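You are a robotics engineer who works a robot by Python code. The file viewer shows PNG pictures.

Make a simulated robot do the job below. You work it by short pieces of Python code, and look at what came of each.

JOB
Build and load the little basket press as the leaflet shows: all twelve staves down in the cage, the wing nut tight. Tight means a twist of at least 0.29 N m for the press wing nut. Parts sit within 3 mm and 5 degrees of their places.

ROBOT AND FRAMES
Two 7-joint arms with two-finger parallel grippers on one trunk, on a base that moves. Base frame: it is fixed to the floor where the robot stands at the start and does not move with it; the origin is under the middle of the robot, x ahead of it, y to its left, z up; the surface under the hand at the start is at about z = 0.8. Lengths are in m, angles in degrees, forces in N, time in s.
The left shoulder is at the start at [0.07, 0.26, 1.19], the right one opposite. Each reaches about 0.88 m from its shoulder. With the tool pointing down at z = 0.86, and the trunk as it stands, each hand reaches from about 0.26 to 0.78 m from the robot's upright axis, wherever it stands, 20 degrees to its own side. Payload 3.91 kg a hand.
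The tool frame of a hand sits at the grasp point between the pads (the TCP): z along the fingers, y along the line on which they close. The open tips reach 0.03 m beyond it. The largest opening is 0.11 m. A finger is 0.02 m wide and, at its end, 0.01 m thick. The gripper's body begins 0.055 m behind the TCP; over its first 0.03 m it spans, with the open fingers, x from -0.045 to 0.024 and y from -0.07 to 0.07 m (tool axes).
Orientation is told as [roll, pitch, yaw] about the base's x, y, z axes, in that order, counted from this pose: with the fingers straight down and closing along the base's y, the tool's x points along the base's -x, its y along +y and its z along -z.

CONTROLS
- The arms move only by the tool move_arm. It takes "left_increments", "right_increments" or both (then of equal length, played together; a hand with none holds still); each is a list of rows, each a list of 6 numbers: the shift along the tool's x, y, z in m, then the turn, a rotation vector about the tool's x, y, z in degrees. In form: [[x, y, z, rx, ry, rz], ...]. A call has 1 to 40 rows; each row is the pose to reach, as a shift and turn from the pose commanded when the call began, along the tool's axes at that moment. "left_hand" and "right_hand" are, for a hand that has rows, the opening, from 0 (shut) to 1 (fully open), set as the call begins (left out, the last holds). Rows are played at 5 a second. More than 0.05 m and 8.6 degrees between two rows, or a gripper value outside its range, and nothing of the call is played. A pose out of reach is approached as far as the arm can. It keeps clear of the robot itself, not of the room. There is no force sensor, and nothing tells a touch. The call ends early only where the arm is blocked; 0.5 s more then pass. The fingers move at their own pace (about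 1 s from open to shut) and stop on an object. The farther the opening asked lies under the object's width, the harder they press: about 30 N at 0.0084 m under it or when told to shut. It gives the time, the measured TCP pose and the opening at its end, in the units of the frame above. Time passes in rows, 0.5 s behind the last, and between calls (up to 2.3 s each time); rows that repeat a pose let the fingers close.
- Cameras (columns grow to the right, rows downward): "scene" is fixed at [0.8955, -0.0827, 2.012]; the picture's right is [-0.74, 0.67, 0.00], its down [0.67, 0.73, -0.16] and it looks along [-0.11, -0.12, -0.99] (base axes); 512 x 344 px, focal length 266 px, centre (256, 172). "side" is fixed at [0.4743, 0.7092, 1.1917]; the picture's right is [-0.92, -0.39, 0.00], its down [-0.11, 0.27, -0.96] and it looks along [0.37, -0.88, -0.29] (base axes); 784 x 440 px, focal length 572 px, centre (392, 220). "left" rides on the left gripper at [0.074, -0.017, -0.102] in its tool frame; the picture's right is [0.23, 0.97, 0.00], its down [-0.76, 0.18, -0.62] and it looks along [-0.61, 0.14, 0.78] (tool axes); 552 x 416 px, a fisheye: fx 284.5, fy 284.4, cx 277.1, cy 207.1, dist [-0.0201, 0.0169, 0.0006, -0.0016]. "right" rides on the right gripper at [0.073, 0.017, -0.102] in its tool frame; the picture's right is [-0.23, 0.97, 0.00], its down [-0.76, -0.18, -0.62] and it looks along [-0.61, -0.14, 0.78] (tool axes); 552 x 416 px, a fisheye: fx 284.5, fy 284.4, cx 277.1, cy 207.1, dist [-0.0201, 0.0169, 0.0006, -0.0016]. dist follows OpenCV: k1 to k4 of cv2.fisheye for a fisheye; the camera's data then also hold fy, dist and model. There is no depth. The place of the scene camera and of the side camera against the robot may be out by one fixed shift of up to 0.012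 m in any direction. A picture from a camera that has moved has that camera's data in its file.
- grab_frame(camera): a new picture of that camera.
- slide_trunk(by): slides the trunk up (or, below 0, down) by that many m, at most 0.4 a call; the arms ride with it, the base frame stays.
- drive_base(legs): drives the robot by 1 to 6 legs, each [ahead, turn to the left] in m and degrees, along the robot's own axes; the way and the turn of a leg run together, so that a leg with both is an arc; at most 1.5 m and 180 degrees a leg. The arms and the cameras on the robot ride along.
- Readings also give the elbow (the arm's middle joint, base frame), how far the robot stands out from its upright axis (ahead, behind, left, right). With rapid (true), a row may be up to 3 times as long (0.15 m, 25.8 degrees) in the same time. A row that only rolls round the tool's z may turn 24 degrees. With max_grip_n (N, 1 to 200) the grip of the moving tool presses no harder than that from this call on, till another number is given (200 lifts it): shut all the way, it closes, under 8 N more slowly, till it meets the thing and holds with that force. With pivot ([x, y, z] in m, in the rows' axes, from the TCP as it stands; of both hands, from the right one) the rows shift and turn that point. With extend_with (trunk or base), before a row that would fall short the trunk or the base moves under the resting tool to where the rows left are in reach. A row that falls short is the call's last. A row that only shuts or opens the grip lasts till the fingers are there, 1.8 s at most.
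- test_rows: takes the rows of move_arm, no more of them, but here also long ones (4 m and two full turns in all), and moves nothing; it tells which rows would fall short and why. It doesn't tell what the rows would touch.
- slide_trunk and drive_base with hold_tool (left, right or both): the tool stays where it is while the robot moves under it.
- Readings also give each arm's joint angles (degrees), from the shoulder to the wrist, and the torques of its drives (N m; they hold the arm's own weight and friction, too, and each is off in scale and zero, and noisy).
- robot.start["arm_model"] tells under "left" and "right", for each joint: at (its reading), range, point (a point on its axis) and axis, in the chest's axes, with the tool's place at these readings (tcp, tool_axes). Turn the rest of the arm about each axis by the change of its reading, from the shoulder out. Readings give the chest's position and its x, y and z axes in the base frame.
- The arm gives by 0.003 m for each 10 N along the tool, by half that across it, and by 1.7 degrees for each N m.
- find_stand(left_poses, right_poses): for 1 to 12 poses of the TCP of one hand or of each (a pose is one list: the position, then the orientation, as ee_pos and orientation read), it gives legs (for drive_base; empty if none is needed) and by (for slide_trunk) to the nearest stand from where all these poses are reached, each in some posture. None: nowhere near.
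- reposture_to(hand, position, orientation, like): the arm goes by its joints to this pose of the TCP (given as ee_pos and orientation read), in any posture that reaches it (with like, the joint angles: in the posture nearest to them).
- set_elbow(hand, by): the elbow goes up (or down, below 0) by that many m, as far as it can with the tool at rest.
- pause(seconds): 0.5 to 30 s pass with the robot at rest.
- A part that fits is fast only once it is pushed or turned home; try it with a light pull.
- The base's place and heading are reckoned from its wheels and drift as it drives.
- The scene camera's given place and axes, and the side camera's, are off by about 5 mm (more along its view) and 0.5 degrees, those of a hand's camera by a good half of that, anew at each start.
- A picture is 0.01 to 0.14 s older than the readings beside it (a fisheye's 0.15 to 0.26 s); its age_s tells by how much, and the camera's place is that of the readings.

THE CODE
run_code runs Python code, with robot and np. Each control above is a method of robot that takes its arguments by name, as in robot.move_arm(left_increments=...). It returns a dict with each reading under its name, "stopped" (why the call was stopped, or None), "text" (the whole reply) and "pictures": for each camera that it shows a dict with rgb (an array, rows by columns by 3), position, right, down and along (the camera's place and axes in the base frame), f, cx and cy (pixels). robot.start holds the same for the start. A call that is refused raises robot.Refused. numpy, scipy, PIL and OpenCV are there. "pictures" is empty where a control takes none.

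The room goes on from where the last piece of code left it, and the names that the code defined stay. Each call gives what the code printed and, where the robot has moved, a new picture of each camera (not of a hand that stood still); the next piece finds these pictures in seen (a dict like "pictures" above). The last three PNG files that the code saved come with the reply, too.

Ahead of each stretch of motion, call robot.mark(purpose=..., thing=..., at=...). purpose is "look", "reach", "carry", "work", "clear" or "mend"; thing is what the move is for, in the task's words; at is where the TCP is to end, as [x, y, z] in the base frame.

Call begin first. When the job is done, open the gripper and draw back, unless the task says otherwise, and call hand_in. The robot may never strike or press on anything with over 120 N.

Request:
begin()

```text
The code runs in /workdir/runs/start0.
time_s: 0.0
left_ee_pos: [0.5915, 0.0525, 1.1544]
left_orientation: [0.0, 0.0, 0.0]
left_width: 0.1099
left_joint angles: [125.3, -6.0, -119.2, 57.8, -83.6, 46.6, 147.0]
left_joint torques: [21.41, 4.2, 3.33, -3.86, -0.04, -0.22, -0.09]
left_elbow: [0.3838, 0.1921, 1.3908]
right_ee_pos: [0.452, -0.3764, 1.1603]
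right_orientation: [0.0, 0.0, 0.0]
right_width: 0.1098
right_joint angles: [-24.2, 142.6, 31.8, 111.4, -65.3, 40.8, 146.9]
right_joint torques: [14.64, 7.59, 5.06, -3.47, 0.02, 0.06, 0.03]
right_elbow: [0.2228, -0.4767, 1.4623]
trunk travel left (down, up): [-0.7, 0.24]
robot x, y, heading: [-0.0009, 0.0024, -0.1]
stands out: [0.644, 0.284, 0.323, 0.56]
chest position: [0.0007, 0.0003, 1.1898]
chest axes: [[1.0, 0.0, -0.0002], [0.0, 1.0, 0.0002], [0.0002, -0.0002, 1.0]]
at 0 s; pictures: scene, right, left, side
```

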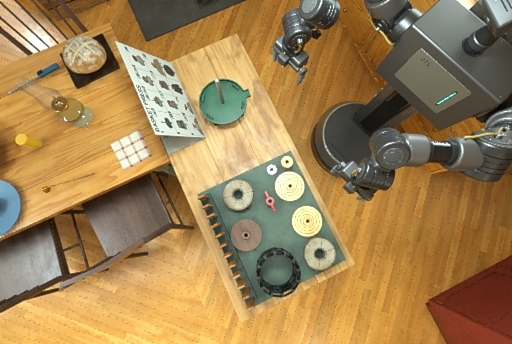

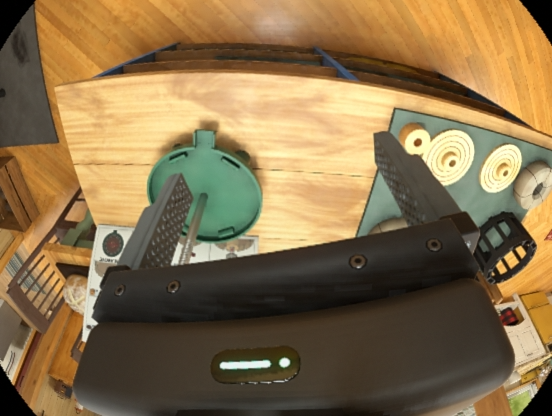

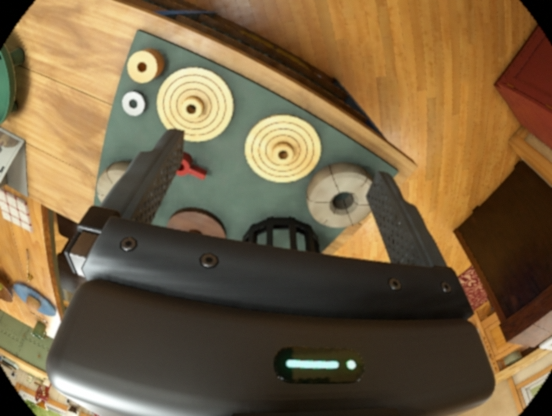

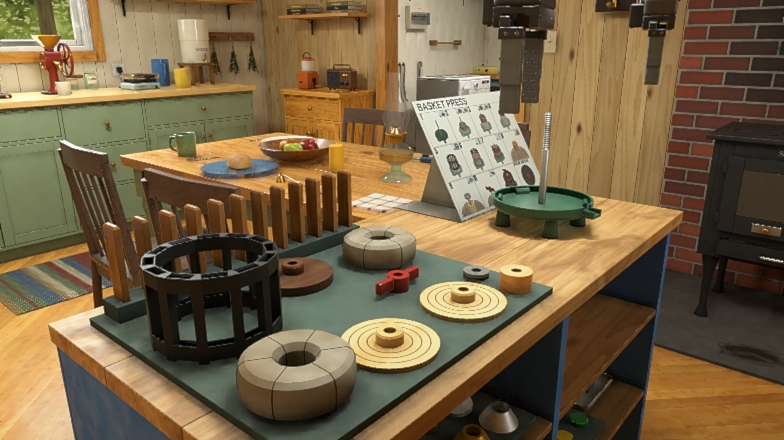

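```python
from PIL import Image
import cv2, os
print(robot.start.keys())
P=robot.start['pictures']
for k,v in P.items():
    print(k,{a:(b if a!='rgb' else b.shape) for a,b in v.items()})
print(robot.start['arm_model'])
def crop(pic,box,scale,name):
    a=pic['rgb'] if isinstance(pic,dict) else pic
    x0,y0,x1,y1=box
    im=Image.fromarray(a[y0:y1,x0:x1].astype(np.uint8)).resize((int((x1-x0)*scale),int((y1-y0)*scale)),Image.LANCZOS)
    im.save(name)
crop(P['side'],(400,80,620,250),6,'a.png')
crop(P['scene'],(105,30,265,160),8,'b.png')
crop(P['scene'],(185,140,355,320),6,'c.png')
print(os.listdir('.'))
```

```text
dict_keys(['stopped', 'text', 'time_s', 'left_ee_pos', 'left_orientation', 'left_width', 'left_joint angles', 'left_joint torques', 'left_elbow', 'right_ee_pos', 'right_orientation', 'right_width', 'right_joint angles', 'right_joint torques', 'right_elbow', 'trunk travel left (down, up)', 'robot x, y, heading', 'stands out', 'chest position', 'chest axes', 'pictures', 'arm_model'])
scene {'position': array([ 0.8955, -0.0827,  2.012 ]), 'right': array([-0.7382,  0.6745,  0.    ]), 'down': array([ 0.6655,  0.7283, -0.1635]), 'along': array([-0.1103, -0.1207, -0.9865]), 'f': 266.4, 'cx': 256.0, 'cy': 172.0, 'age_s': 0.129, 'rgb': (344, 512, 3)}
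right {'position': array([ 0.3797, -0.3578,  1.2633]), 'right': array([ 2.282e-01,  9.736e-01, -1.000e-04]), 'down': array([ 0.7614, -0.1785,  0.6232]), 'along': array([ 0.6067, -0.1424, -0.782 ]), 'f': 284.5, 'cx': 277.1, 'cy': 207.1, 'fy': 284.4, 'dist': array([-0.0201,  0.0169,  0.0006, -0.0016]), 'model': 'fisheye', 'age_s': 0.209, 'rgb': (416, 552, 3)}
left {'position': array([0.5171, 0.0349, 1.2564]), 'right': array([-2.265e-01,  9.740e-01, -8.000e-04]), 'down': array([0.7625, 0.1779, 0.6221]), 'along': array([ 0.6061,  0.1403, -0.7829]), 'f': 284.5, 'cx': 277.1, 'cy': 207.1, 'fy': 284.4, 'dist': array([-0.0201,  0.0169,  0.0006, -0.0016]), 'model': 'fisheye', 'age_s': 0.161, 'rgb': (416, 552, 3)}
side {'position': array([0.4743, 0.7092, 1.1917]), 'right': array([-0.921 , -0.3896,  0.    ]), 'down': array([-0.1137,  0.2687, -0.9565]), 'along': array([ 0.3727, -0.8809, -0.2917]), 'f': 572.3, 'cx': 392.0, 'cy': 220.0, 'age_s': 0.103, 'rgb': (440, 784, 3)}
{'left': {'at': [125.27, -6.01, -119.23, 57.8, -83.65, 46.59, 147.03], 'range': [[-66.0, 170.0], [-23.0, 147.0], [-147.0, 147.0], [2.0, 144.0], [-84.0, 84.0], [-115.0, 115.0], [-172.0, 172.0]], 'point': [[0.0698, 0.188, 0.0001], [0.0698, 0.2604, 0.0], [0.162, 0.2485, 0.0653], [0.3834, 0.1939, 0.2034], [0.5424, 0.0221, 0.2084], [0.5897, 0.0527, 0.1551], [0.5897, 0.0527, 0.1001]], 'axis': [[0.0, -1.0, 0.0002], [-0.5776, 0.0001, 0.8163], [-0.8118, 0.1046, -0.5745], [0.5458, 0.4855, -0.6829], [-0.5764, -0.3741, -0.7265], [-0.544, 0.8391, -0.0004], [-0.0003, 0.0003, 1.0]], 'slides': [False, False, False, False, False, False, False], 'tcp': [0.5898, 0.0527, -0.0349], 'tool_axes': [[-1.0, 0.0001, -0.0003], [0.0001, 1.0, -0.0003], [0.0003, -0.0003, -1.0]]}, 'right': {'at': [-24.17, 142.55, 31.79, 111.43, -65.26, 40.81, 146.94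], 'range': [[-66.0, 170.0], [-23.0, 147.0], [-147.0, 147.0], [2.0, 144.0], [-84.0, 84.0], [-115.0, 115.0], [-172.0, 172.0]], 'point': [[0.0698, -0.1876, 0.0001], [0.0698, -0.2599, 0.0001], [0.1067, -0.329, 0.0824], [0.2209, -0.477, 0.2725], [0.4088, -0.3479, 0.2194], [0.4513, -0.3756, 0.1607], [0.4513, -0.3756, 0.1057]], 'axis': [[0.0, -1.0, 0.0002], [-0.9124, 0.0001, 0.4093], [0.3249, -0.6079, 0.7245], [-0.2691, 0.6749, 0.687], [0.6337, -0.4131, 0.654], [0.546, 0.8378, 0.0001], [0.0005, -0.0002, -1.0]], 'slides': [False, False, False, False, False, False, False], 'tcp': [0.4514, -0.3757, -0.0293], 'tool_axes': [[-1.0, 0.0006, -0.0005], [0.0006, 1.0, -0.0002], [0.0005, -0.0002, -1.0]]}}
['now.json', '.link', '.new', 'a.png', '.mark', 'c.png', '.shown', 'printed.txt', 'pics', 'b.png']
at 0 s; pictures: a.png, b.png, c.png
```

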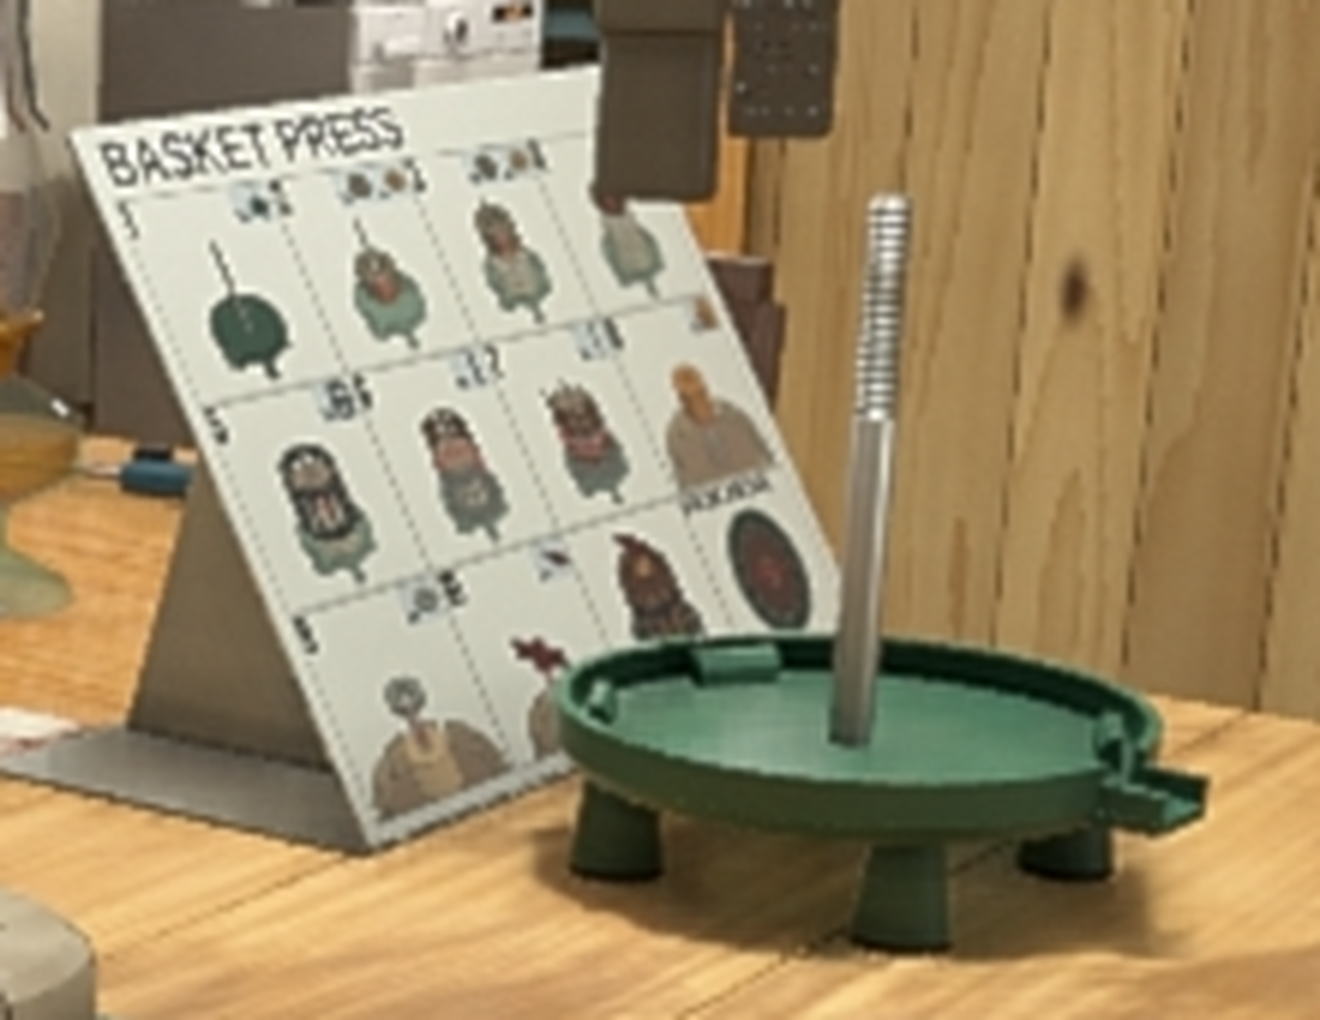

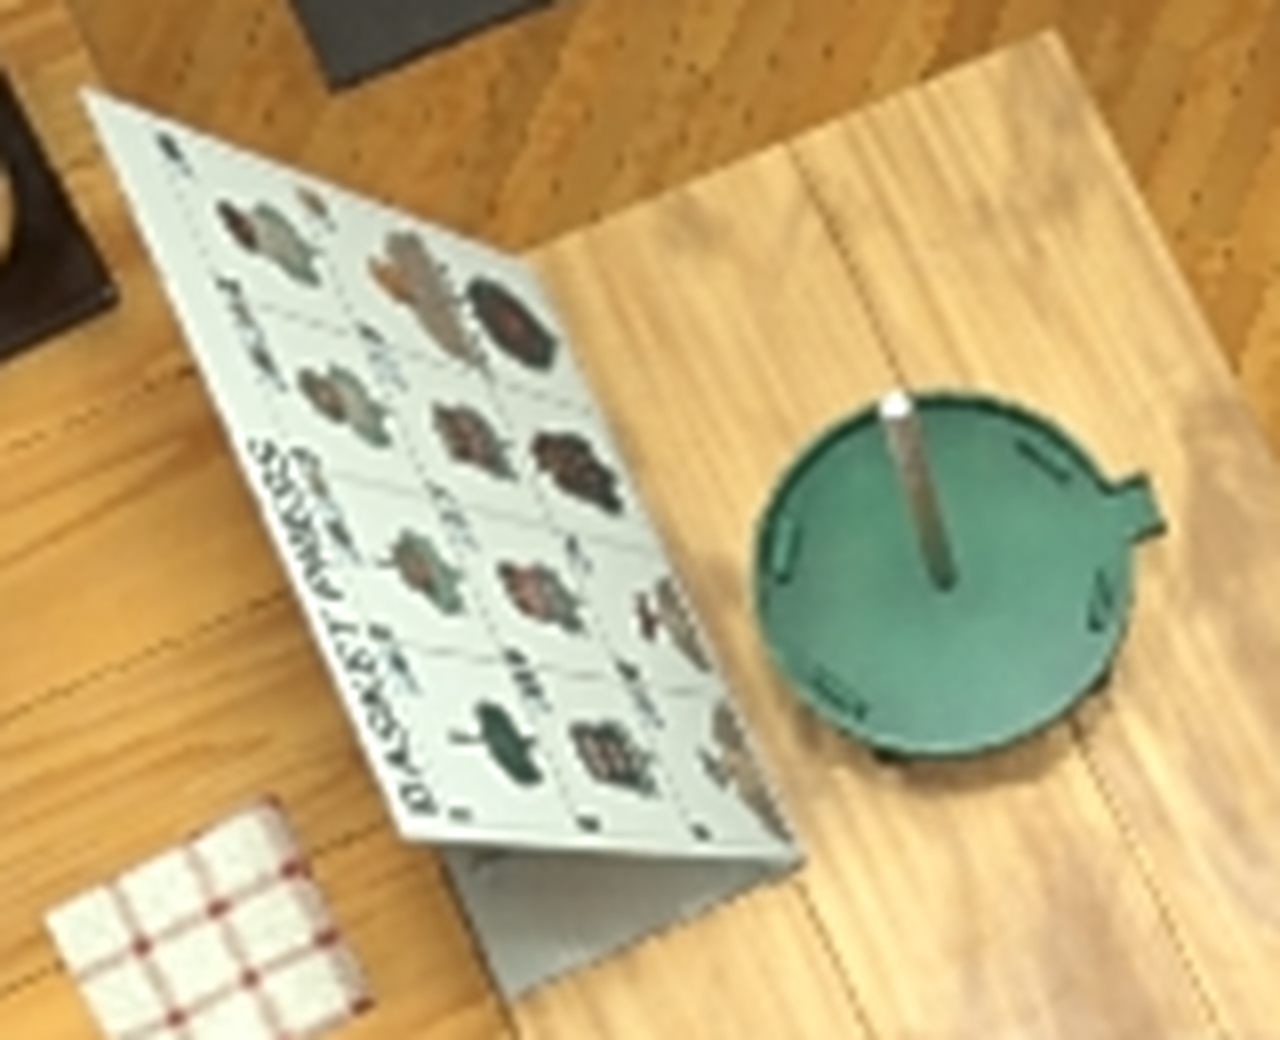

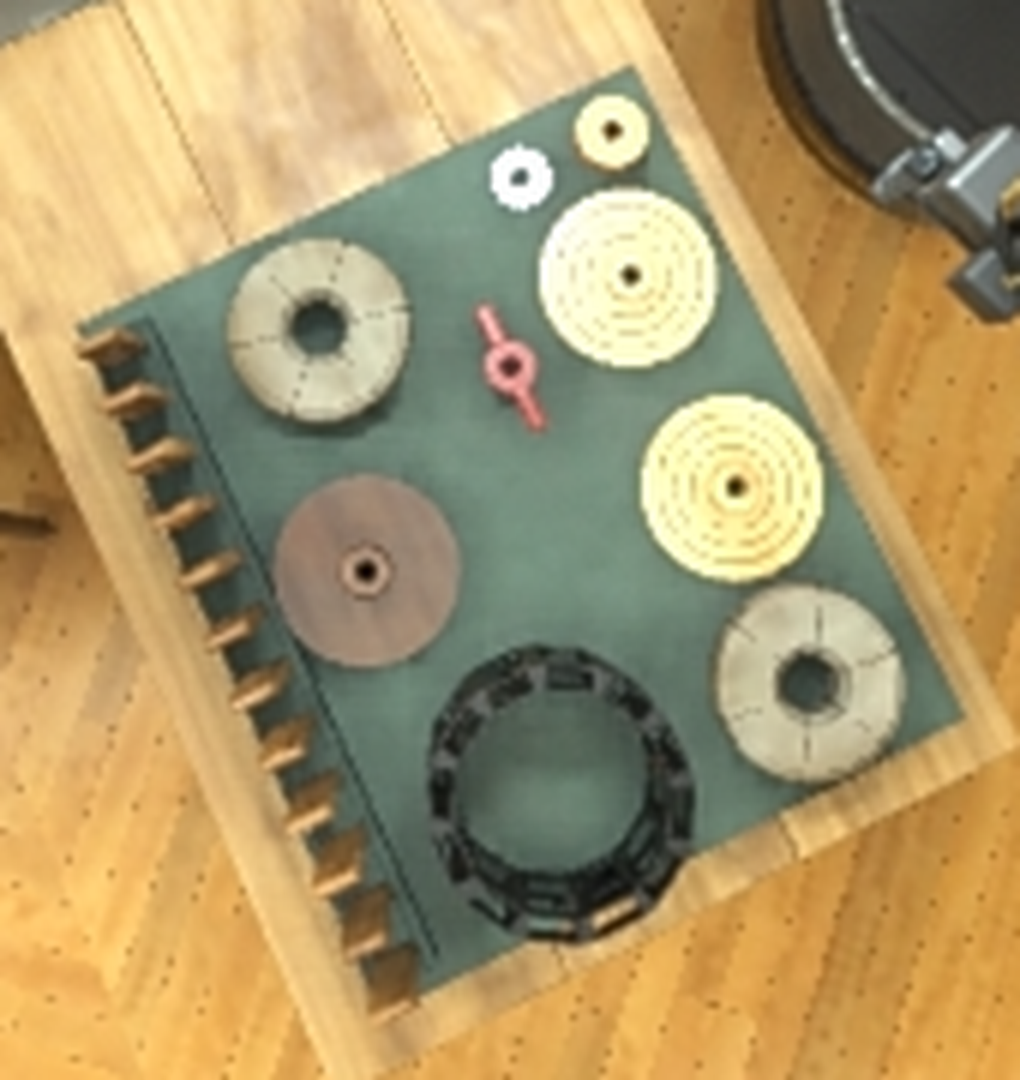

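```python
from scipy.spatial.transform import Rotation as Rot
from scipy.optimize import least_squares
np.set_printoptions(precision=4,suppress=True,linewidth=150)
def ray(pic,u,v):
    if 'dist' in pic and pic.get('model')=='fisheye':
        K=np.array([[pic['f'],0,pic['cx']],[0,pic['fy'],pic['cy']],[0,0,1.]])
        x=(u-pic['cx'])/pic['f']; y=(v-pic['cy'])/pic['fy']
        rd=np.hypot(x,y); th=rd; k=pic['dist']
        for _ in range(20):
            f=th*(1+k[0]*th**2+k[1]*th**4+k[2]*th**6+k[3]*th**8)-rd
            df=1+3*k[0]*th**2+5*k[1]*th**4+7*k[2]*th**6+9*k[3]*th**8
            th-=f/df
        s=np.sin(th)/max(rd,1e-9)
        d=np.array([x*s,y*s,np.cos(th)])
    else:
        d=np.array([(u-pic['cx'])/pic['f'],(v-pic['cy'])/pic['f'],1.])
    w=d[0]*pic['right']+d[1]*pic['down']+d[2]*pic['along']
    return np.array(pic['position']),w/np.linalg.norm(w)
def proj(pic,X):
    X=np.asarray(X,float); sh=X.shape; X=X.reshape(-1,3)-pic['position']
    x=X@pic['right'];y=X@pic['down'];z=X@pic['along']
    if pic.get('model')=='fisheye':
        r=np.hypot(x,y); th=np.arctan2(r,z); k=pic['dist']
        rd=th*(1+k[0]*th**2+k[1]*th**4+k[2]*th**6+k[3]*th**8)
        u=pic['cx']+pic['f']*rd*x/np.maximum(r,1e-12); v=pic['cy']+pic['fy']*rd*y/np.maximum(r,1e-12)
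    else:
        u=pic['cx']+pic['f']*x/z; v=pic['cy']+pic['f']*y/z
    return np.stack([u,v],-1).reshape(sh[:-1]+(2,))
def atz(pic,u,v,z):
    o,d=ray(pic,u,v); return o+d*(z-o[2])/d[2]
def tri(obs):
    A=np.zeros((3,3));b=np.zeros(3)
    rs=[ray(p,u,v) for p,u,v in obs]
    for o,d in rs:
        M=np.eye(3)-np.outer(d,d);A+=M;b+=M@o
    X=np.linalg.solve(A,b)
    return X,[np.round(proj(p,X)-[u,v],1) for p,u,v in obs]
S0=P
def gridcrop(pic,box,scale,name,step=10,pts=None,lines=None):
    from PIL import ImageDraw
    a=pic['rgb'] if isinstance(pic,dict) else pic
    x0,y0,x1,y1=box
    im=Image.fromarray(a[y0:y1,x0:x1].astype(np.uint8)).resize((int((x1-x0)*scale),int((y1-y0)*scale)),Image.BICUBIC)
    d=ImageDraw.Draw(im)
    if step:
        for x in range((x0//step+1)*step,x1,step):
            X=(x-x0+.5)*scale; d.line([(X,0),(X,8)],fill=(255,0,255)); d.text((X+2,8),str(x),fill=(255,0,255))
            for y in range((y0//step+1)*step,y1,step):
                Y=(y-y0+.5)*scale; d.ellipse([X-1,Y-1,X+1,Y+1],fill=(255,0,255))
        for y in range((y0//step+1)*step,y1,step):
            Y=(y-y0+.5)*scale; d.line([(0,Y),(8,Y)],fill=(255,0,255)); d.text((10,Y-5),str(y),fill=(255,0,255))
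    if pts is not None:
        for u,v in np.array(pts).reshape(-1,2):
            X=(u-x0+.5)*scale;Y=(v-y0+.5)*scale; d.ellipse([X-1.5,Y-1.5,X+1.5,Y+1.5],fill=(0,255,255))
    if lines is not None:
        for L in lines:
            d.line([((u-x0+.5)*scale,(v-y0+.5)*scale) for u,v in L],fill=(0,255,255))
    im.save(name)
gridcrop(P['side'],(80,160,370,380),5,'a.png',20)
gridcrop(P['side'],(220,210,570,430),4,'b.png',20)
gridcrop(P['right'],(80,100,290,290),6,'c.png',20)
print(tri([(P['scene'],105+895/8-.5,30+405/8-.5),(P['side'],400+890/6-.5,80+200/6-.5)]))
print(tri([(P['scene'],105+943/8-.5,30+578/8-.5),(P['side'],400+850/6-.5,80+740/6-.5),]))
for nm,a,b in [('TL',(400,838),(70,130)),('BL',(803,860),(368,852))]:
    print(nm,tri([(P['scene'],105+a[0]/8-.5,30+a[1]/8-.5),(P['side'],400+b[0]/6-.5,80+b[1]/6-.5)]))
```

```text
(array([ 0.6544, -0.5714,  1.0515]), [array([ 0.5, -0.8]), array([-1.7,  0.4])])
(array([ 0.6543, -0.5742,  0.8496]), [array([ 0.5, -0.7]), array([-1.7,  0.3])])
TL (array([ 0.9664, -0.5565,  1.067 ]), [array([ 0.6, -1.2]), array([-2.1,  0.2])])
BL (array([ 0.8229, -0.5173,  0.8018]), [array([ 0.2, -0.5]), array([-1.1,  0.1])])
at 0 s; pictures: a.png, b.png, c.png
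```

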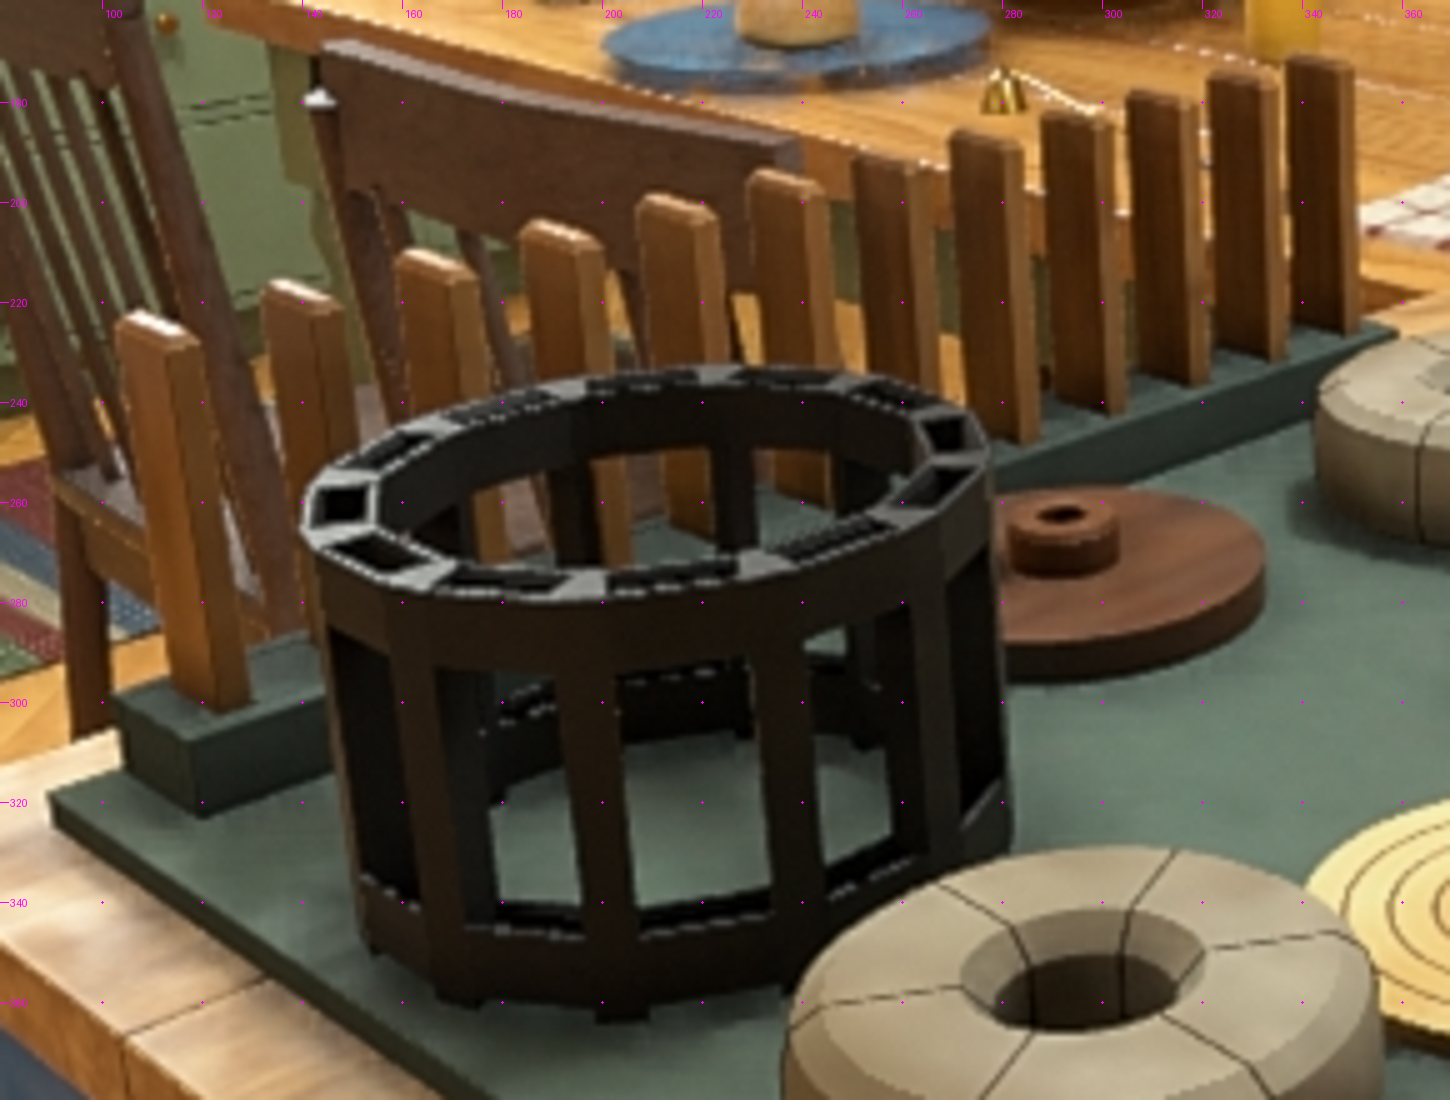

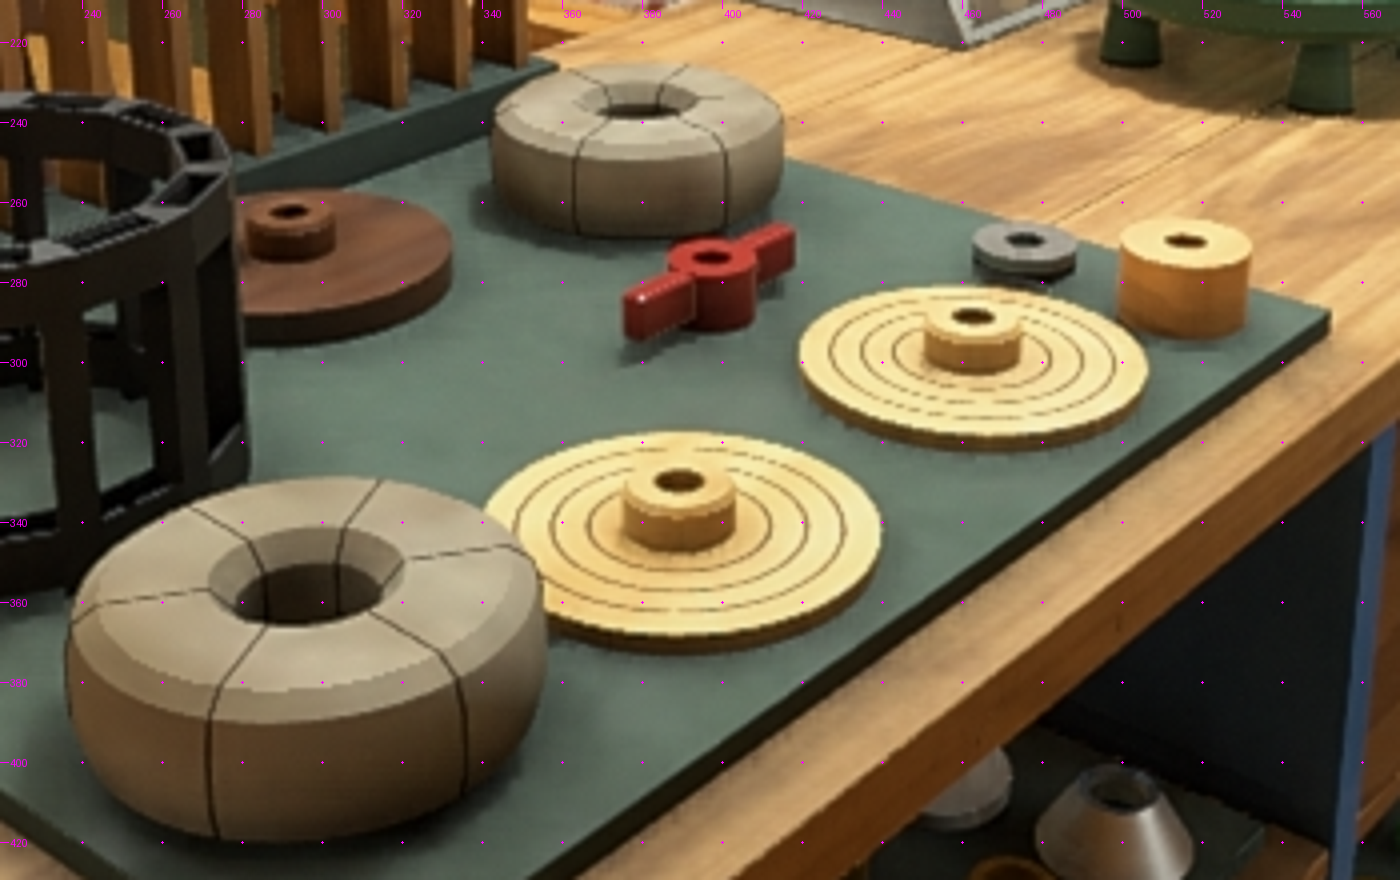

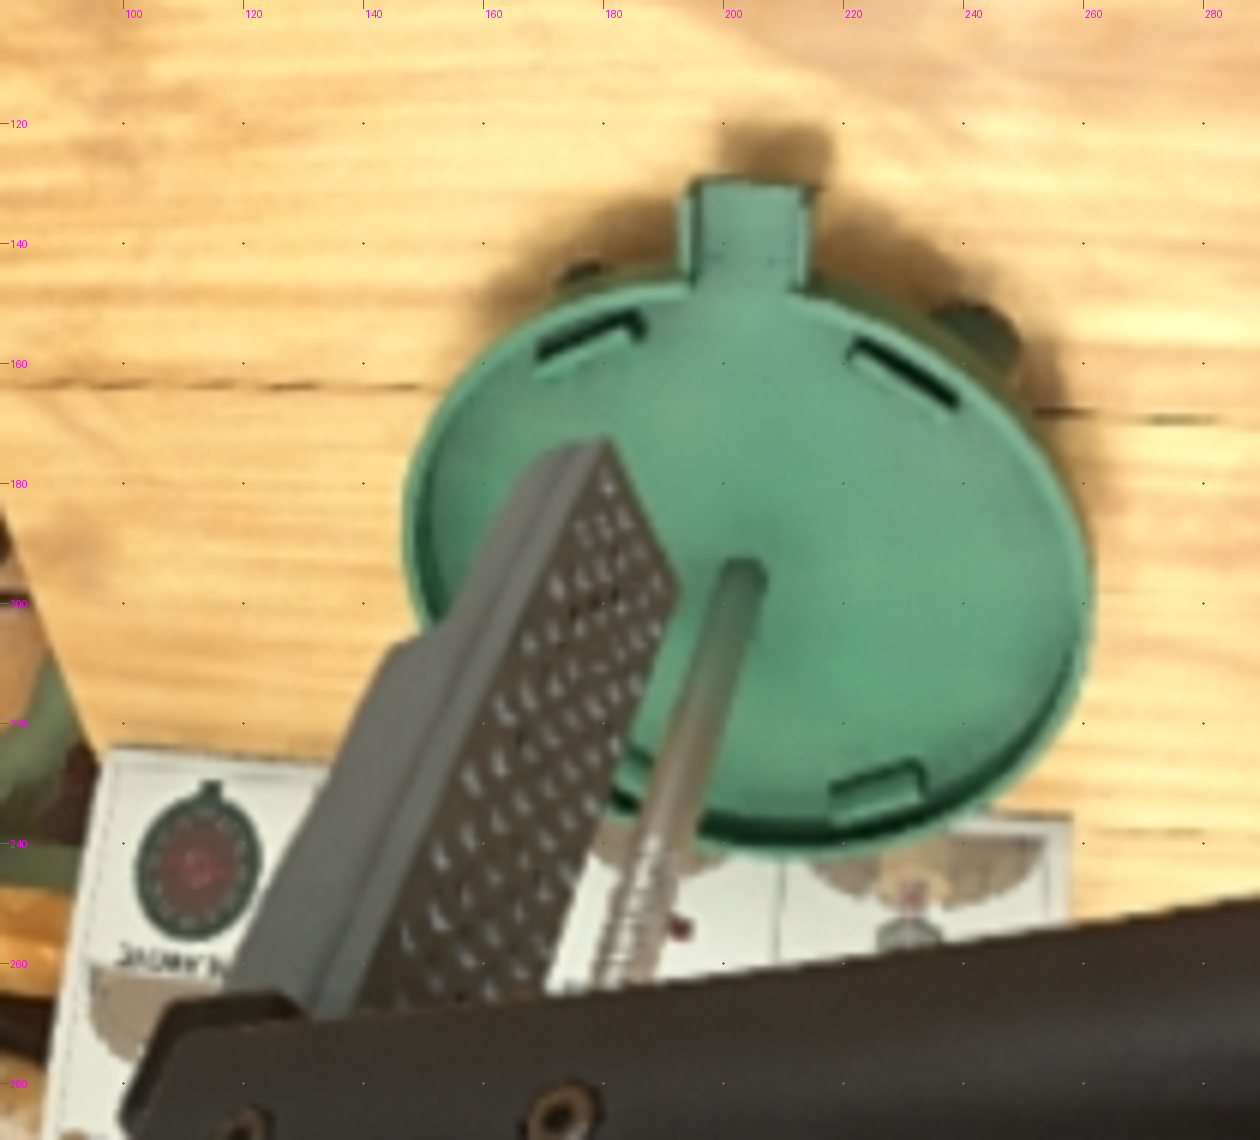

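```python
sc=lambda x,y:(P['scene'],185+x/6-.5,140+y/6-.5)
sc8=lambda x,y:(P['scene'],105+x/8-.5,30+y/8-.5)
sd=lambda x,y:(P['side'],220+x/4-.5,210+y/4-.5)
sa=lambda x,y:(P['side'],80+x/5-.5,160+y/5-.5)
for nm,o in [('spacer',[sc(611,130),sd(1186,241)]),('washer',[sc(520,177),sd(1025,239)]),('discA',[sc(630,274),sd(973,316)]),('discB',[sc(736,487),sd(680,480)]),
  ('nut',[sc(510,366),sd(712,257)]),('plate',[sc(367,571),sd(290,211)]),('bagA',[sc(318,326),sd(637,97)]),('bagB',[sc(808,684),sd(306,572)]),('cage',[sc(562,812),sa(650,478)]),
  ('matcorner',[sc(633,66),sd(1330,310)]),('stave1',[sc(97,350),sa(1320,62)]),('stave12',[sc(392,1008),sa(155,322)])]:
    print(nm,tri(o))
for nm,z,p in [('TR',1.067,(82,88)),('BR',0.802,(530,258)),('tablecorner',0.80,(1055,30))]:
    print(nm,atz(*sc8(*p),z))
print(atz(*sc(1015,745),0.8),atz(P['scene'],245,321,0.8))
gridcrop(P['left'],(90,20,410,270),4,'a.png',20)
gridcrop(P['right'],(350,90,552,300),6,'b.png',20)
```

```text
spacer (array([ 0.6288, -0.1711,  0.8407]), [array([ 0.2, -0.4]), array([-1.3,  0.2])])
washer (array([ 0.7008, -0.1926,  0.8225]), [array([ 0.2, -0.3]), array([-1. ,  0.1])])
discA (array([ 0.6923, -0.083 ,  0.8325]), [array([ 0.1, -0.3]), array([-0.9,  0.1])])
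discB (array([0.7437, 0.0819, 0.8319]), [array([ 0. , -0.1]), array([-0.3, -0. ])])
nut (array([ 0.805 , -0.0932,  0.8353]), [array([ 0.1, -0.2]), array([-0.6,  0. ])])
plate (array([ 0.9807, -0.0549,  0.8425]), [array([ 0. , -0.1]), array([-0.2, -0. ])])
bagA (array([ 0.8896, -0.2075,  0.8582]), [array([ 0.1, -0.2]), array([-0.5, -0. ])])
bagB (array([0.8047, 0.2109, 0.8525]), [array([-0. ,  0.2]), array([ 0.6, -0. ])])
cage (array([0.9826, 0.141 , 0.9226]), [array([ 0.1, -0.4]), array([-1.3, -0.1])])
matcorner (array([ 0.5734, -0.1988,  0.8083]), [array([ 0.3, -0.5]), array([-1.7,  0.3])])
stave1 (array([ 1.0057, -0.2863,  0.9496]), [array([ 0.4, -1. ]), array([-2.2, -0. ])])
stave12 (array([1.1406, 0.1514, 0.9497]), [array([-0. ,  0.6]), array([1.6, 0.2])])
TR [ 0.8461 -0.9568  1.067 ]
BR [ 0.6986 -0.9228  0.802 ]
tablecorner [ 0.3542 -0.8219  0.8   ]
[0.7189 0.3557 0.8   ] [1.2243 0.2083 0.8   ]
at 0 s; pictures: a.png, b.png
```

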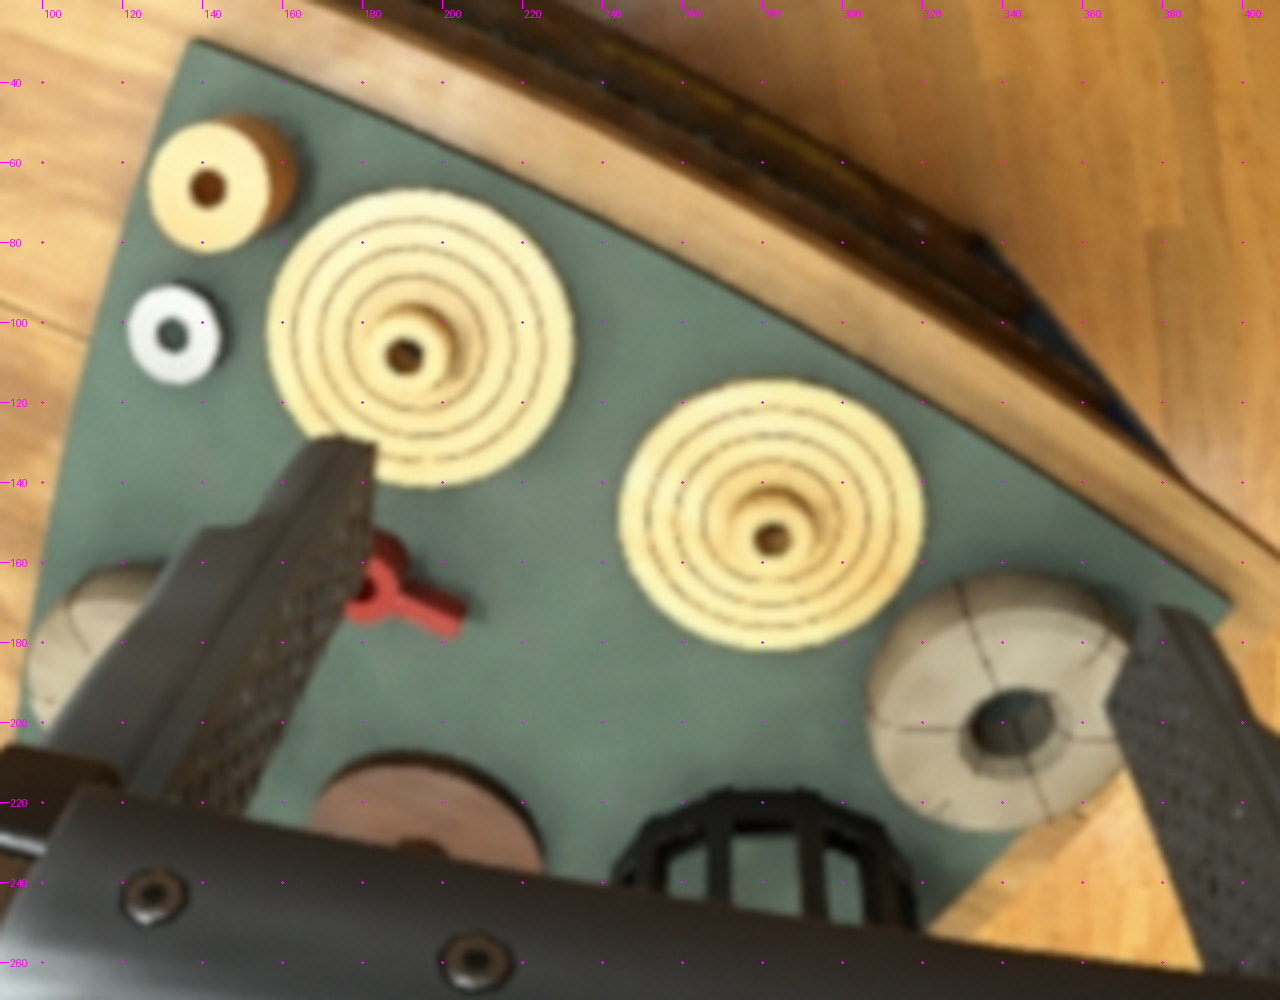

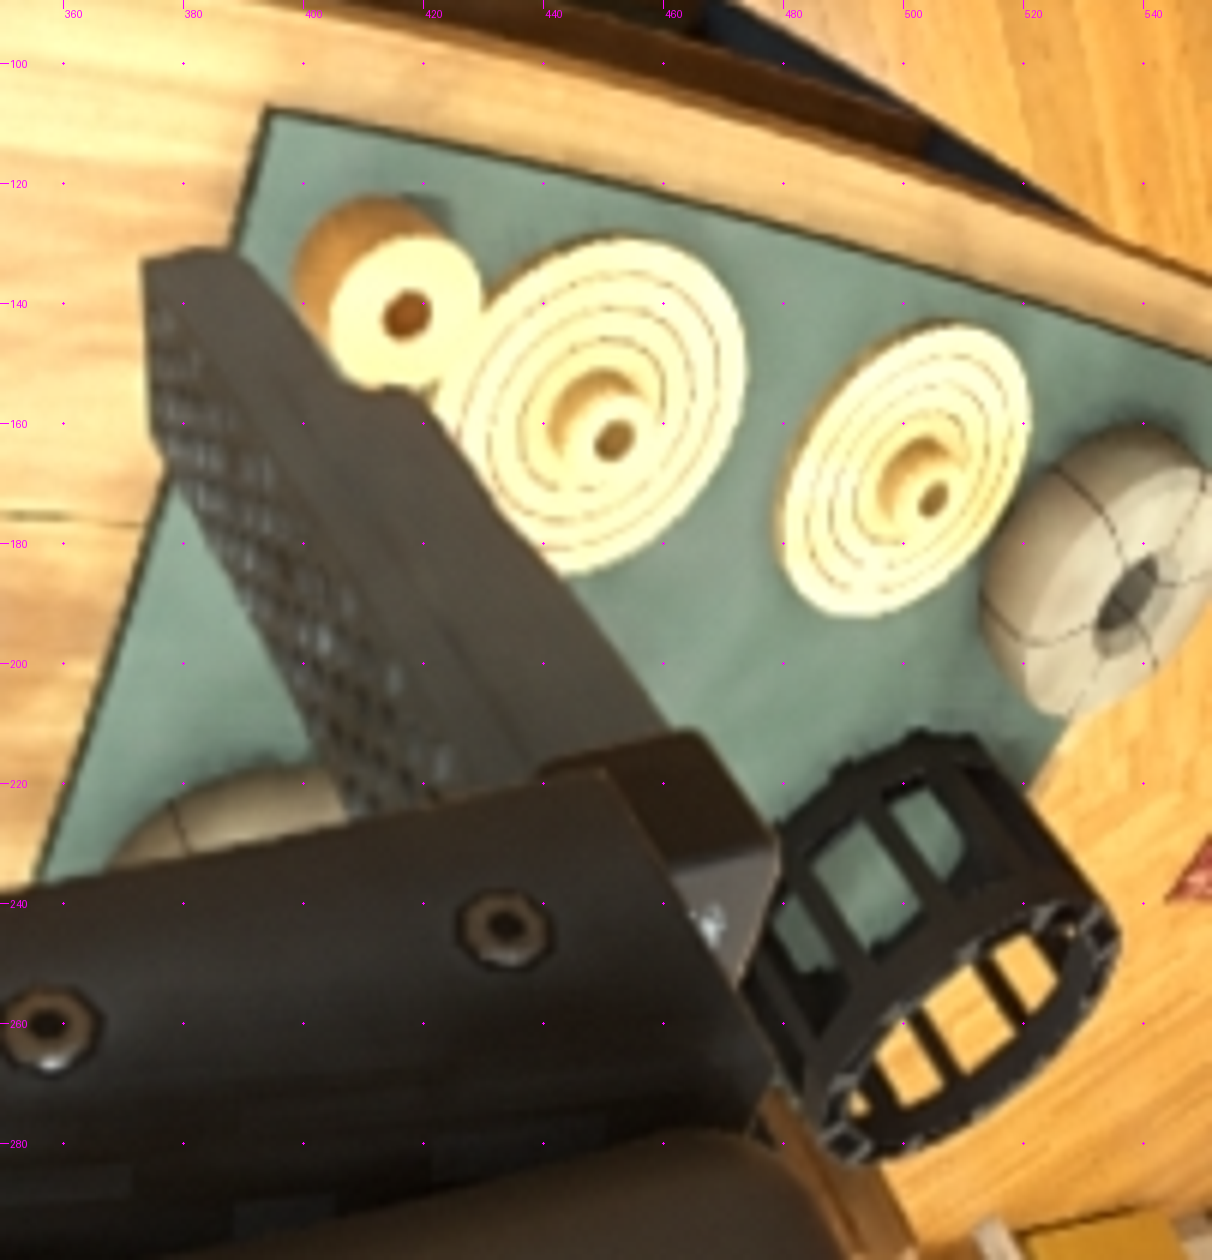

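```python
AM=robot.start['arm_model']
def rotm(ax,a):
    x,y,z=ax; c,s=np.cos(a),np.sin(a); C=1-c
    return np.array([[c+x*x*C,x*y*C-z*s,x*z*C+y*s],[y*x*C+z*s,c+y*y*C,y*z*C-x*s],[z*x*C-y*s,z*y*C+x*s,c+z*z*C]])
ARM={}
for h in AM:
    m=AM[h]; ax=np.array(m['axis']); ax/=np.linalg.norm(ax,axis=1)[:,None]
    ARM[h]=dict(at=np.array(m['at']),rng=np.array(m['range']),pt=np.array(m['point']),ax=ax,tcp=np.array(m['tcp']),R=Rot.from_matrix(np.array(m['tool_axes']).T).as_matrix())
def fk(h,q,full=False):
    m=ARM[h]; R=np.eye(3); t=np.zeros(3); pts=[];axs=[]
    for i in range(7):
        pts.append(R@m['pt'][i]+t); axs.append(R@m['ax'][i])
        Ri=rotm(m['ax'][i],np.radians(q[i]-m['at'][i])); ti=m['pt'][i]-Ri@m['pt'][i]
        t=R@ti+t; R=R@Ri
    p=R@m['tcp']+t; Rt=R@m['R']
    return (p,Rt,np.array(pts),np.array(axs)) if full else (p,Rt)
def ik(h,p,R,q0,margin=3,iters=80,center=0.0):
    m=ARM[h]; lo=m['rng'][:,0]+margin; hi=m['rng'][:,1]-margin
    q=np.clip(np.array(q0,float),lo,hi); mid=(lo+hi)/2; half=(hi-lo)/2
    for it in range(iters):
        pp,RR,pts,axs=fk(h,q,True)
        e=np.r_[p-pp,0.25*Rot.from_matrix(R@RR.T).as_rotvec()]
        if np.linalg.norm(e)<2e-4 and (center==0 or it>25): break
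        J=np.vstack([np.cross(axs,pp-pts).T,0.25*axs.T])
        act=np.ones(7,bool)
        for k in range(3):
            Ja=J*act
            Jp=Ja.T@np.linalg.inv(Ja@Ja.T+1e-4*np.eye(6))
            dq=Jp@e
            if center and it<25: dq+=(np.eye(7)-Jp@Ja)@(-center*((q-mid)/half)**3*act)
            qn=q+np.degrees(dq); bad=((qn<lo)&(q<=lo+1e-6))|((qn>hi)&(q>=hi-1e-6))
            if not (bad&act).any(): break
            act&=~bad
        s=min(1,0.35/max(1e-9,np.abs(dq).max()))
        q=np.clip(q+np.degrees(dq*s),lo,hi)
    pp,RR=fk(h,q); e=np.r_[p-pp,0.25*Rot.from_matrix(R@RR.T).as_rotvec()]
    return q,np.linalg.norm(e)
R0=np.diag([-1.,1,-1])
def R_rpy(rpy): return Rot.from_euler('xyz',rpy,degrees=True).as_matrix()@R0
def rpy_R(R): return Rot.from_matrix(R@R0.T).as_euler('xyz',degrees=True)
def Rz(a): return rotm((0,0,1),np.radians(a))
def Rtilt(az,tilt):
    # fingers lean toward azimuth az by tilt from straight down; camera (+x) on the upper/far side
    return Rz(az)@rotm((0,1,0),-np.radians(tilt))@np.diag([1.,-1,-1])
for h in ARM:
    p,R,pts,axs=fk(h,[0,0,0,2,0,0,0],True); print(h,p,'\n',R,'\n',pts,'\n',axs)
# reach for tool down & tilted
rng=np.random.default_rng(0)
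def reach(h,p,R,n=6,margin=3):
    best=(None,9)
    for k in range(n):
        m=ARM[h]; q0=m['rng'][:,0]+(m['rng'][:,1]-m['rng'][:,0])*rng.random(7)
        q,e=ik(h,p,R,q0,margin,iters=50)
        if e<best[1]: best=(q,e)
        if e<5e-4: break
    return best
import time;t=time.time()
for h in ['left']:
  for z in [-0.3,-0.2,-0.1]:
    print('z',z)
    for x in np.arange(0.8,0.1,-0.1):
        print('%.1f'%x,''.join('#' if reach(h,np.array([x,y,z]),Rtilt(0,0),3)[1]<5e-4 else '.' for y in np.arange(0.9,-0.51,-0.1)))
print(time.time()-t)
```

```text
left [ 0.0875  0.2603 -0.8787] 
 [[-0.9994 -0.0002  0.0351]
 [-0.0002  1.     -0.0001]
 [-0.0351 -0.0001 -0.9994]] 
 [[ 0.0698  0.188   0.0001]
 [ 0.0697  0.2604  0.0001]
 [ 0.0698  0.2604 -0.1135]
 [ 0.1009  0.2603 -0.3782]
 [ 0.0781  0.2603 -0.6113]
 [ 0.0808  0.2603 -0.6888]
 [ 0.0827  0.2603 -0.7437]] 
 [[ 0.     -1.      0.0002]
 [ 1.     -0.0001  0.0002]
 [-0.0003  0.0002  1.    ]
 [-0.     -1.      0.0002]
 [ 0.9994  0.0001  0.0351]
 [ 0.     -1.      0.0001]
 [-0.0351  0.0001  0.9994]]
right [ 0.0875 -0.2602 -0.8787] 
 [[-0.9994  0.0001  0.0351]
 [ 0.0001  1.     -0.0003]
 [-0.0351 -0.0003 -0.9994]] 
 [[ 0.0698 -0.1876  0.0001]
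 [ 0.0698 -0.2599  0.0001]
 [ 0.0698 -0.2599 -0.1135]
 [ 0.1009 -0.2599 -0.3783]
 [ 0.078  -0.2601 -0.6113]
 [ 0.0808 -0.2601 -0.6888]
 [ 0.0827 -0.2601 -0.7438]] 
 [[ 0.     -1.      0.0002]
 [-1.      0.     -0.0002]
 [ 0.0001 -0.0002 -1.    ]
 [-0.     -1.      0.0002]
 [-0.9994  0.0001 -0.035 ]
 [-0.     -1.      0.0003]
 [ 0.0351 -0.0003 -0.9994]]
z -0.3
0.8 ...............
0.7 ....#.##.......
0.6 ...##.#.#......
0.5 ...#####.##....
0.4 ...######......
0.3 .####..........
0.2 ###............
z -0.2
0.8 ...............
0.7 ......###......
0.6 ....##.##......
0.5 .##.####.##....
0.4 .#.####..##....
0.3 .####.....#....
0.2 ####...........
z -0.1
0.8 ...............
0.7 .....#..#......
0.6 ....####.......
0.5 ....#.#........
0.4 .####..........
0.3 #####..........
0.2 ####.....##....
29.449609518051147
at 0 s; pictures: none, as the robot has not moved
```

```python
from scipy.spatial.transform import Slerp
ST=dict(robot.start)
CMD={h:(np.array(ST[h+'_ee_pos']),R_rpy(ST[h+'_orientation'])) for h in ('left','right')}
def upd(r):
    for k,v in r.items():
        if k not in('pictures','text'): ST[k]=v
    return r
def pose(h,r=None):
    r=r or ST
    return np.array(r[h+'_ee_pos']),R_rpy(r[h+'_orientation'])
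CAMT={}
for h in ('left','right'):
    p,R=pose(h); pc=P[h]
    CAMT[h]=(R.T@(pc['position']-p),R.T@np.array([pc['right'],pc['down'],pc['along']]).T)
    print(h,CAMT[h])
def vcam(h,p,R):
    c=dict(P[h]); t,A=CAMT[h]; B=R@A
    c.update(position=p+R@t,right=B[:,0],down=B[:,1],along=B[:,2]); return c
def path(start,wps,vmax=0.045,wmax=7.5,blend=0.04,ease=True,vend=None):
    # wps: list of (p,R); corners are rounded; returns list of poses, one per row
    W=[start]+list(wps); ps=[];qs=[]
    for (p0,Ra),(p1,Rb) in zip(W[:-1],W[1:]):
        rv=Rot.from_matrix(Rb@Ra.T).as_rotvec(); L=max(np.linalg.norm(p1-p0)/vmax,np.degrees(np.linalg.norm(rv))/wmax)
        n=max(1,int(np.ceil(L*20)))
        for s in np.arange(n)/n:
            ps.append(p0+(p1-p0)*s); qs.append(Rot.from_matrix(Rot.from_rotvec(rv*s).as_matrix()@Ra).as_quat())
    ps.append(W[-1][0]); qs.append(Rot.from_matrix(W[-1][1]).as_quat())
    ps=np.array(ps);qs=np.array(qs)
    for i in range(1,len(qs)):
        if qs[i]@qs[i-1]<0: qs[i]*=-1
    k=int(blend/vmax*20); N=len(ps)
    if k>0:
        p2=ps.copy();q2=qs.copy()
        for i in range(N):
            kk=min(k,i,N-1-i); p2[i]=ps[i-kk:i+kk+1].mean(0); q2[i]=qs[i-kk:i+kk+1].mean(0)
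        ps=p2;qs=q2/np.linalg.norm(q2,axis=1)[:,None]
    rots=Rot.from_quat(qs)
    d=np.maximum(np.linalg.norm(np.diff(ps,axis=0),axis=1)/vmax,np.degrees((rots[1:]*rots[:-1].inv()).magnitude())/wmax)+1e-9
    s=np.r_[0,np.cumsum(d)]; L=s[-1]
    if ease:
        sm=(s[1:]+s[:-1])/2
        v=np.minimum(1,np.minimum(np.sqrt(0.02+2*0.55*sm),np.sqrt(0.01+2*(vend or 0.35)*(L-sm))))
        t=np.r_[0,np.cumsum(d/v)]
    else: t=s
    n=max(1,int(np.ceil(t[-1]-1e-6))); ts=np.arange(1,n+1)/n*t[-1]; ts[-1]=t[-1]
    sl=Slerp(t,rots)
    return [(np.array([np.interp(x,t,ps[:,j]) for j in range(3)]),sl([min(x,t[-1])]).as_matrix()[0]) for x in ts]
def rows_of(start,poses):
    p0,Ra=start
    return [list(map(float,np.r_[Ra.T@(p-p0),Rot.from_matrix(Ra.T@R).as_rotvec(degrees=True)])) for p,R in poses]
def show(r,hs=('left','right')):
    s='t=%.1f stopped=%s'%(r['time_s'],r['stopped'])
    for h in hs:
        p,R=pose(h,r); e=(p-CMD[h][0])*1000; er=Rot.from_matrix(R@CMD[h][1].T).as_rotvec(degrees=True)
        s+='\n %s p=%s rpy=%s w=%.4f err mm=%s deg=%s\n   q=%s tq=%s'%(h,p,r[h+'_orientation'],r[h+'_width'],np.round(e,1),np.round(er,1),r[h+'_joint angles'],r[h+'_joint torques'])
    print(s)
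def test(h,poses):
    r=robot.test_rows(**{h+'_increments':rows_of(CMD[h],poses)}); return r['text']
def play(h,poses,hand=None,quiet=False,**kw):
    r=None
    for i in range(0,len(poses),40):
        part=poses[i:i+40]
        a={h+'_increments':rows_of(CMD[h],part)}
        if hand is not None and i==0: a[h+'_hand']=float(hand)
        r=upd(robot.move_arm(**a,**kw)); CMD[h]=part[-1]
        if r['stopped']: print(r['text']); break
    if not quiet: show(r,(h,))
    return r
# leaflet
LF=np.array([[0.9664,-0.5565,1.067],[0.8461,-0.9568,1.067],[0.6986,-0.9228,0.802],[0.8229,-0.5173,0.8018]])
Lc=LF.mean(0); Ln=np.cross(LF[3]-LF[0],LF[1]-LF[0]); Ln/=np.linalg.norm(Ln); print(Lc,Ln)
def lookpose(h,C,target,px,upref):
    t,A=CAMT[h]; c=vcam(h,np.zeros(3),np.eye(3)); d_t=ray(c,*px)[1]; r_t=A[:,0]
    d=(target-C)/np.linalg.norm(target-C)
    R=Rot.align_vectors([d,upref],[d_t,r_t],weights=[1000,1])[0].as_matrix()
    return C-R@t,R
tv=np.array([0.295,0.955,0]); nv=np.array([0.955,-0.295,0])
C=Lc+0.31*Ln+np.array([0,0,0.02])
pl,Rl=lookpose('right',C,Lc,(272,112),tv)
print(C,pl,rpy_R(Rl))
c=vcam('right',pl,Rl)
g=[proj(c,[LF[0]+(LF[1]-LF[0])*u+(LF[3]-LF[0])*v for v in np.linspace(0,1,10)]) for u in np.linspace(0,1,5)]+[proj(c,[LF[0]+(LF[1]-LF[0])*u+(LF[3]-LF[0])*v for u in np.linspace(0,1,10)]) for v in [0,.1,.4,.7,1]]
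gridcrop(P['right'],(0,0,552,416),2,'a.png',0,lines=g)
pp=path(CMD['right'],[(pl,Rl)]); print(len(pp)); print(test('right',pp))
gridcrop(P['scene'],(290,0,512,220),5,'b.png',20,lines=[proj(P['scene'],[[0.284*np.cos(a),0.284*np.sin(a),z] for a in np.linspace(0,6.29,60)]) for z in (0.05,0.25)])
```

```text
left (array([ 0.0744, -0.0176, -0.102 ]), array([[ 0.2265, -0.7625, -0.6061],
       [ 0.974 ,  0.1779,  0.1403],
       [ 0.0008, -0.6221,  0.7829]]))
right (array([ 0.0723,  0.0186, -0.103 ]), array([[-0.2282, -0.7614, -0.6067],
       [ 0.9736, -0.1785, -0.1424],
       [ 0.0001, -0.6232,  0.782 ]]))
[ 0.8335 -0.7384  0.9345] [-0.8353  0.251   0.4891]
[ 0.5746 -0.6605  1.1061] [ 0.6919 -0.6954  1.0714] [ -9.3009 -37.2799   0.082 ]
11
every row is in reach
at 0 s; pictures: scene, side, a.png, b.png
```

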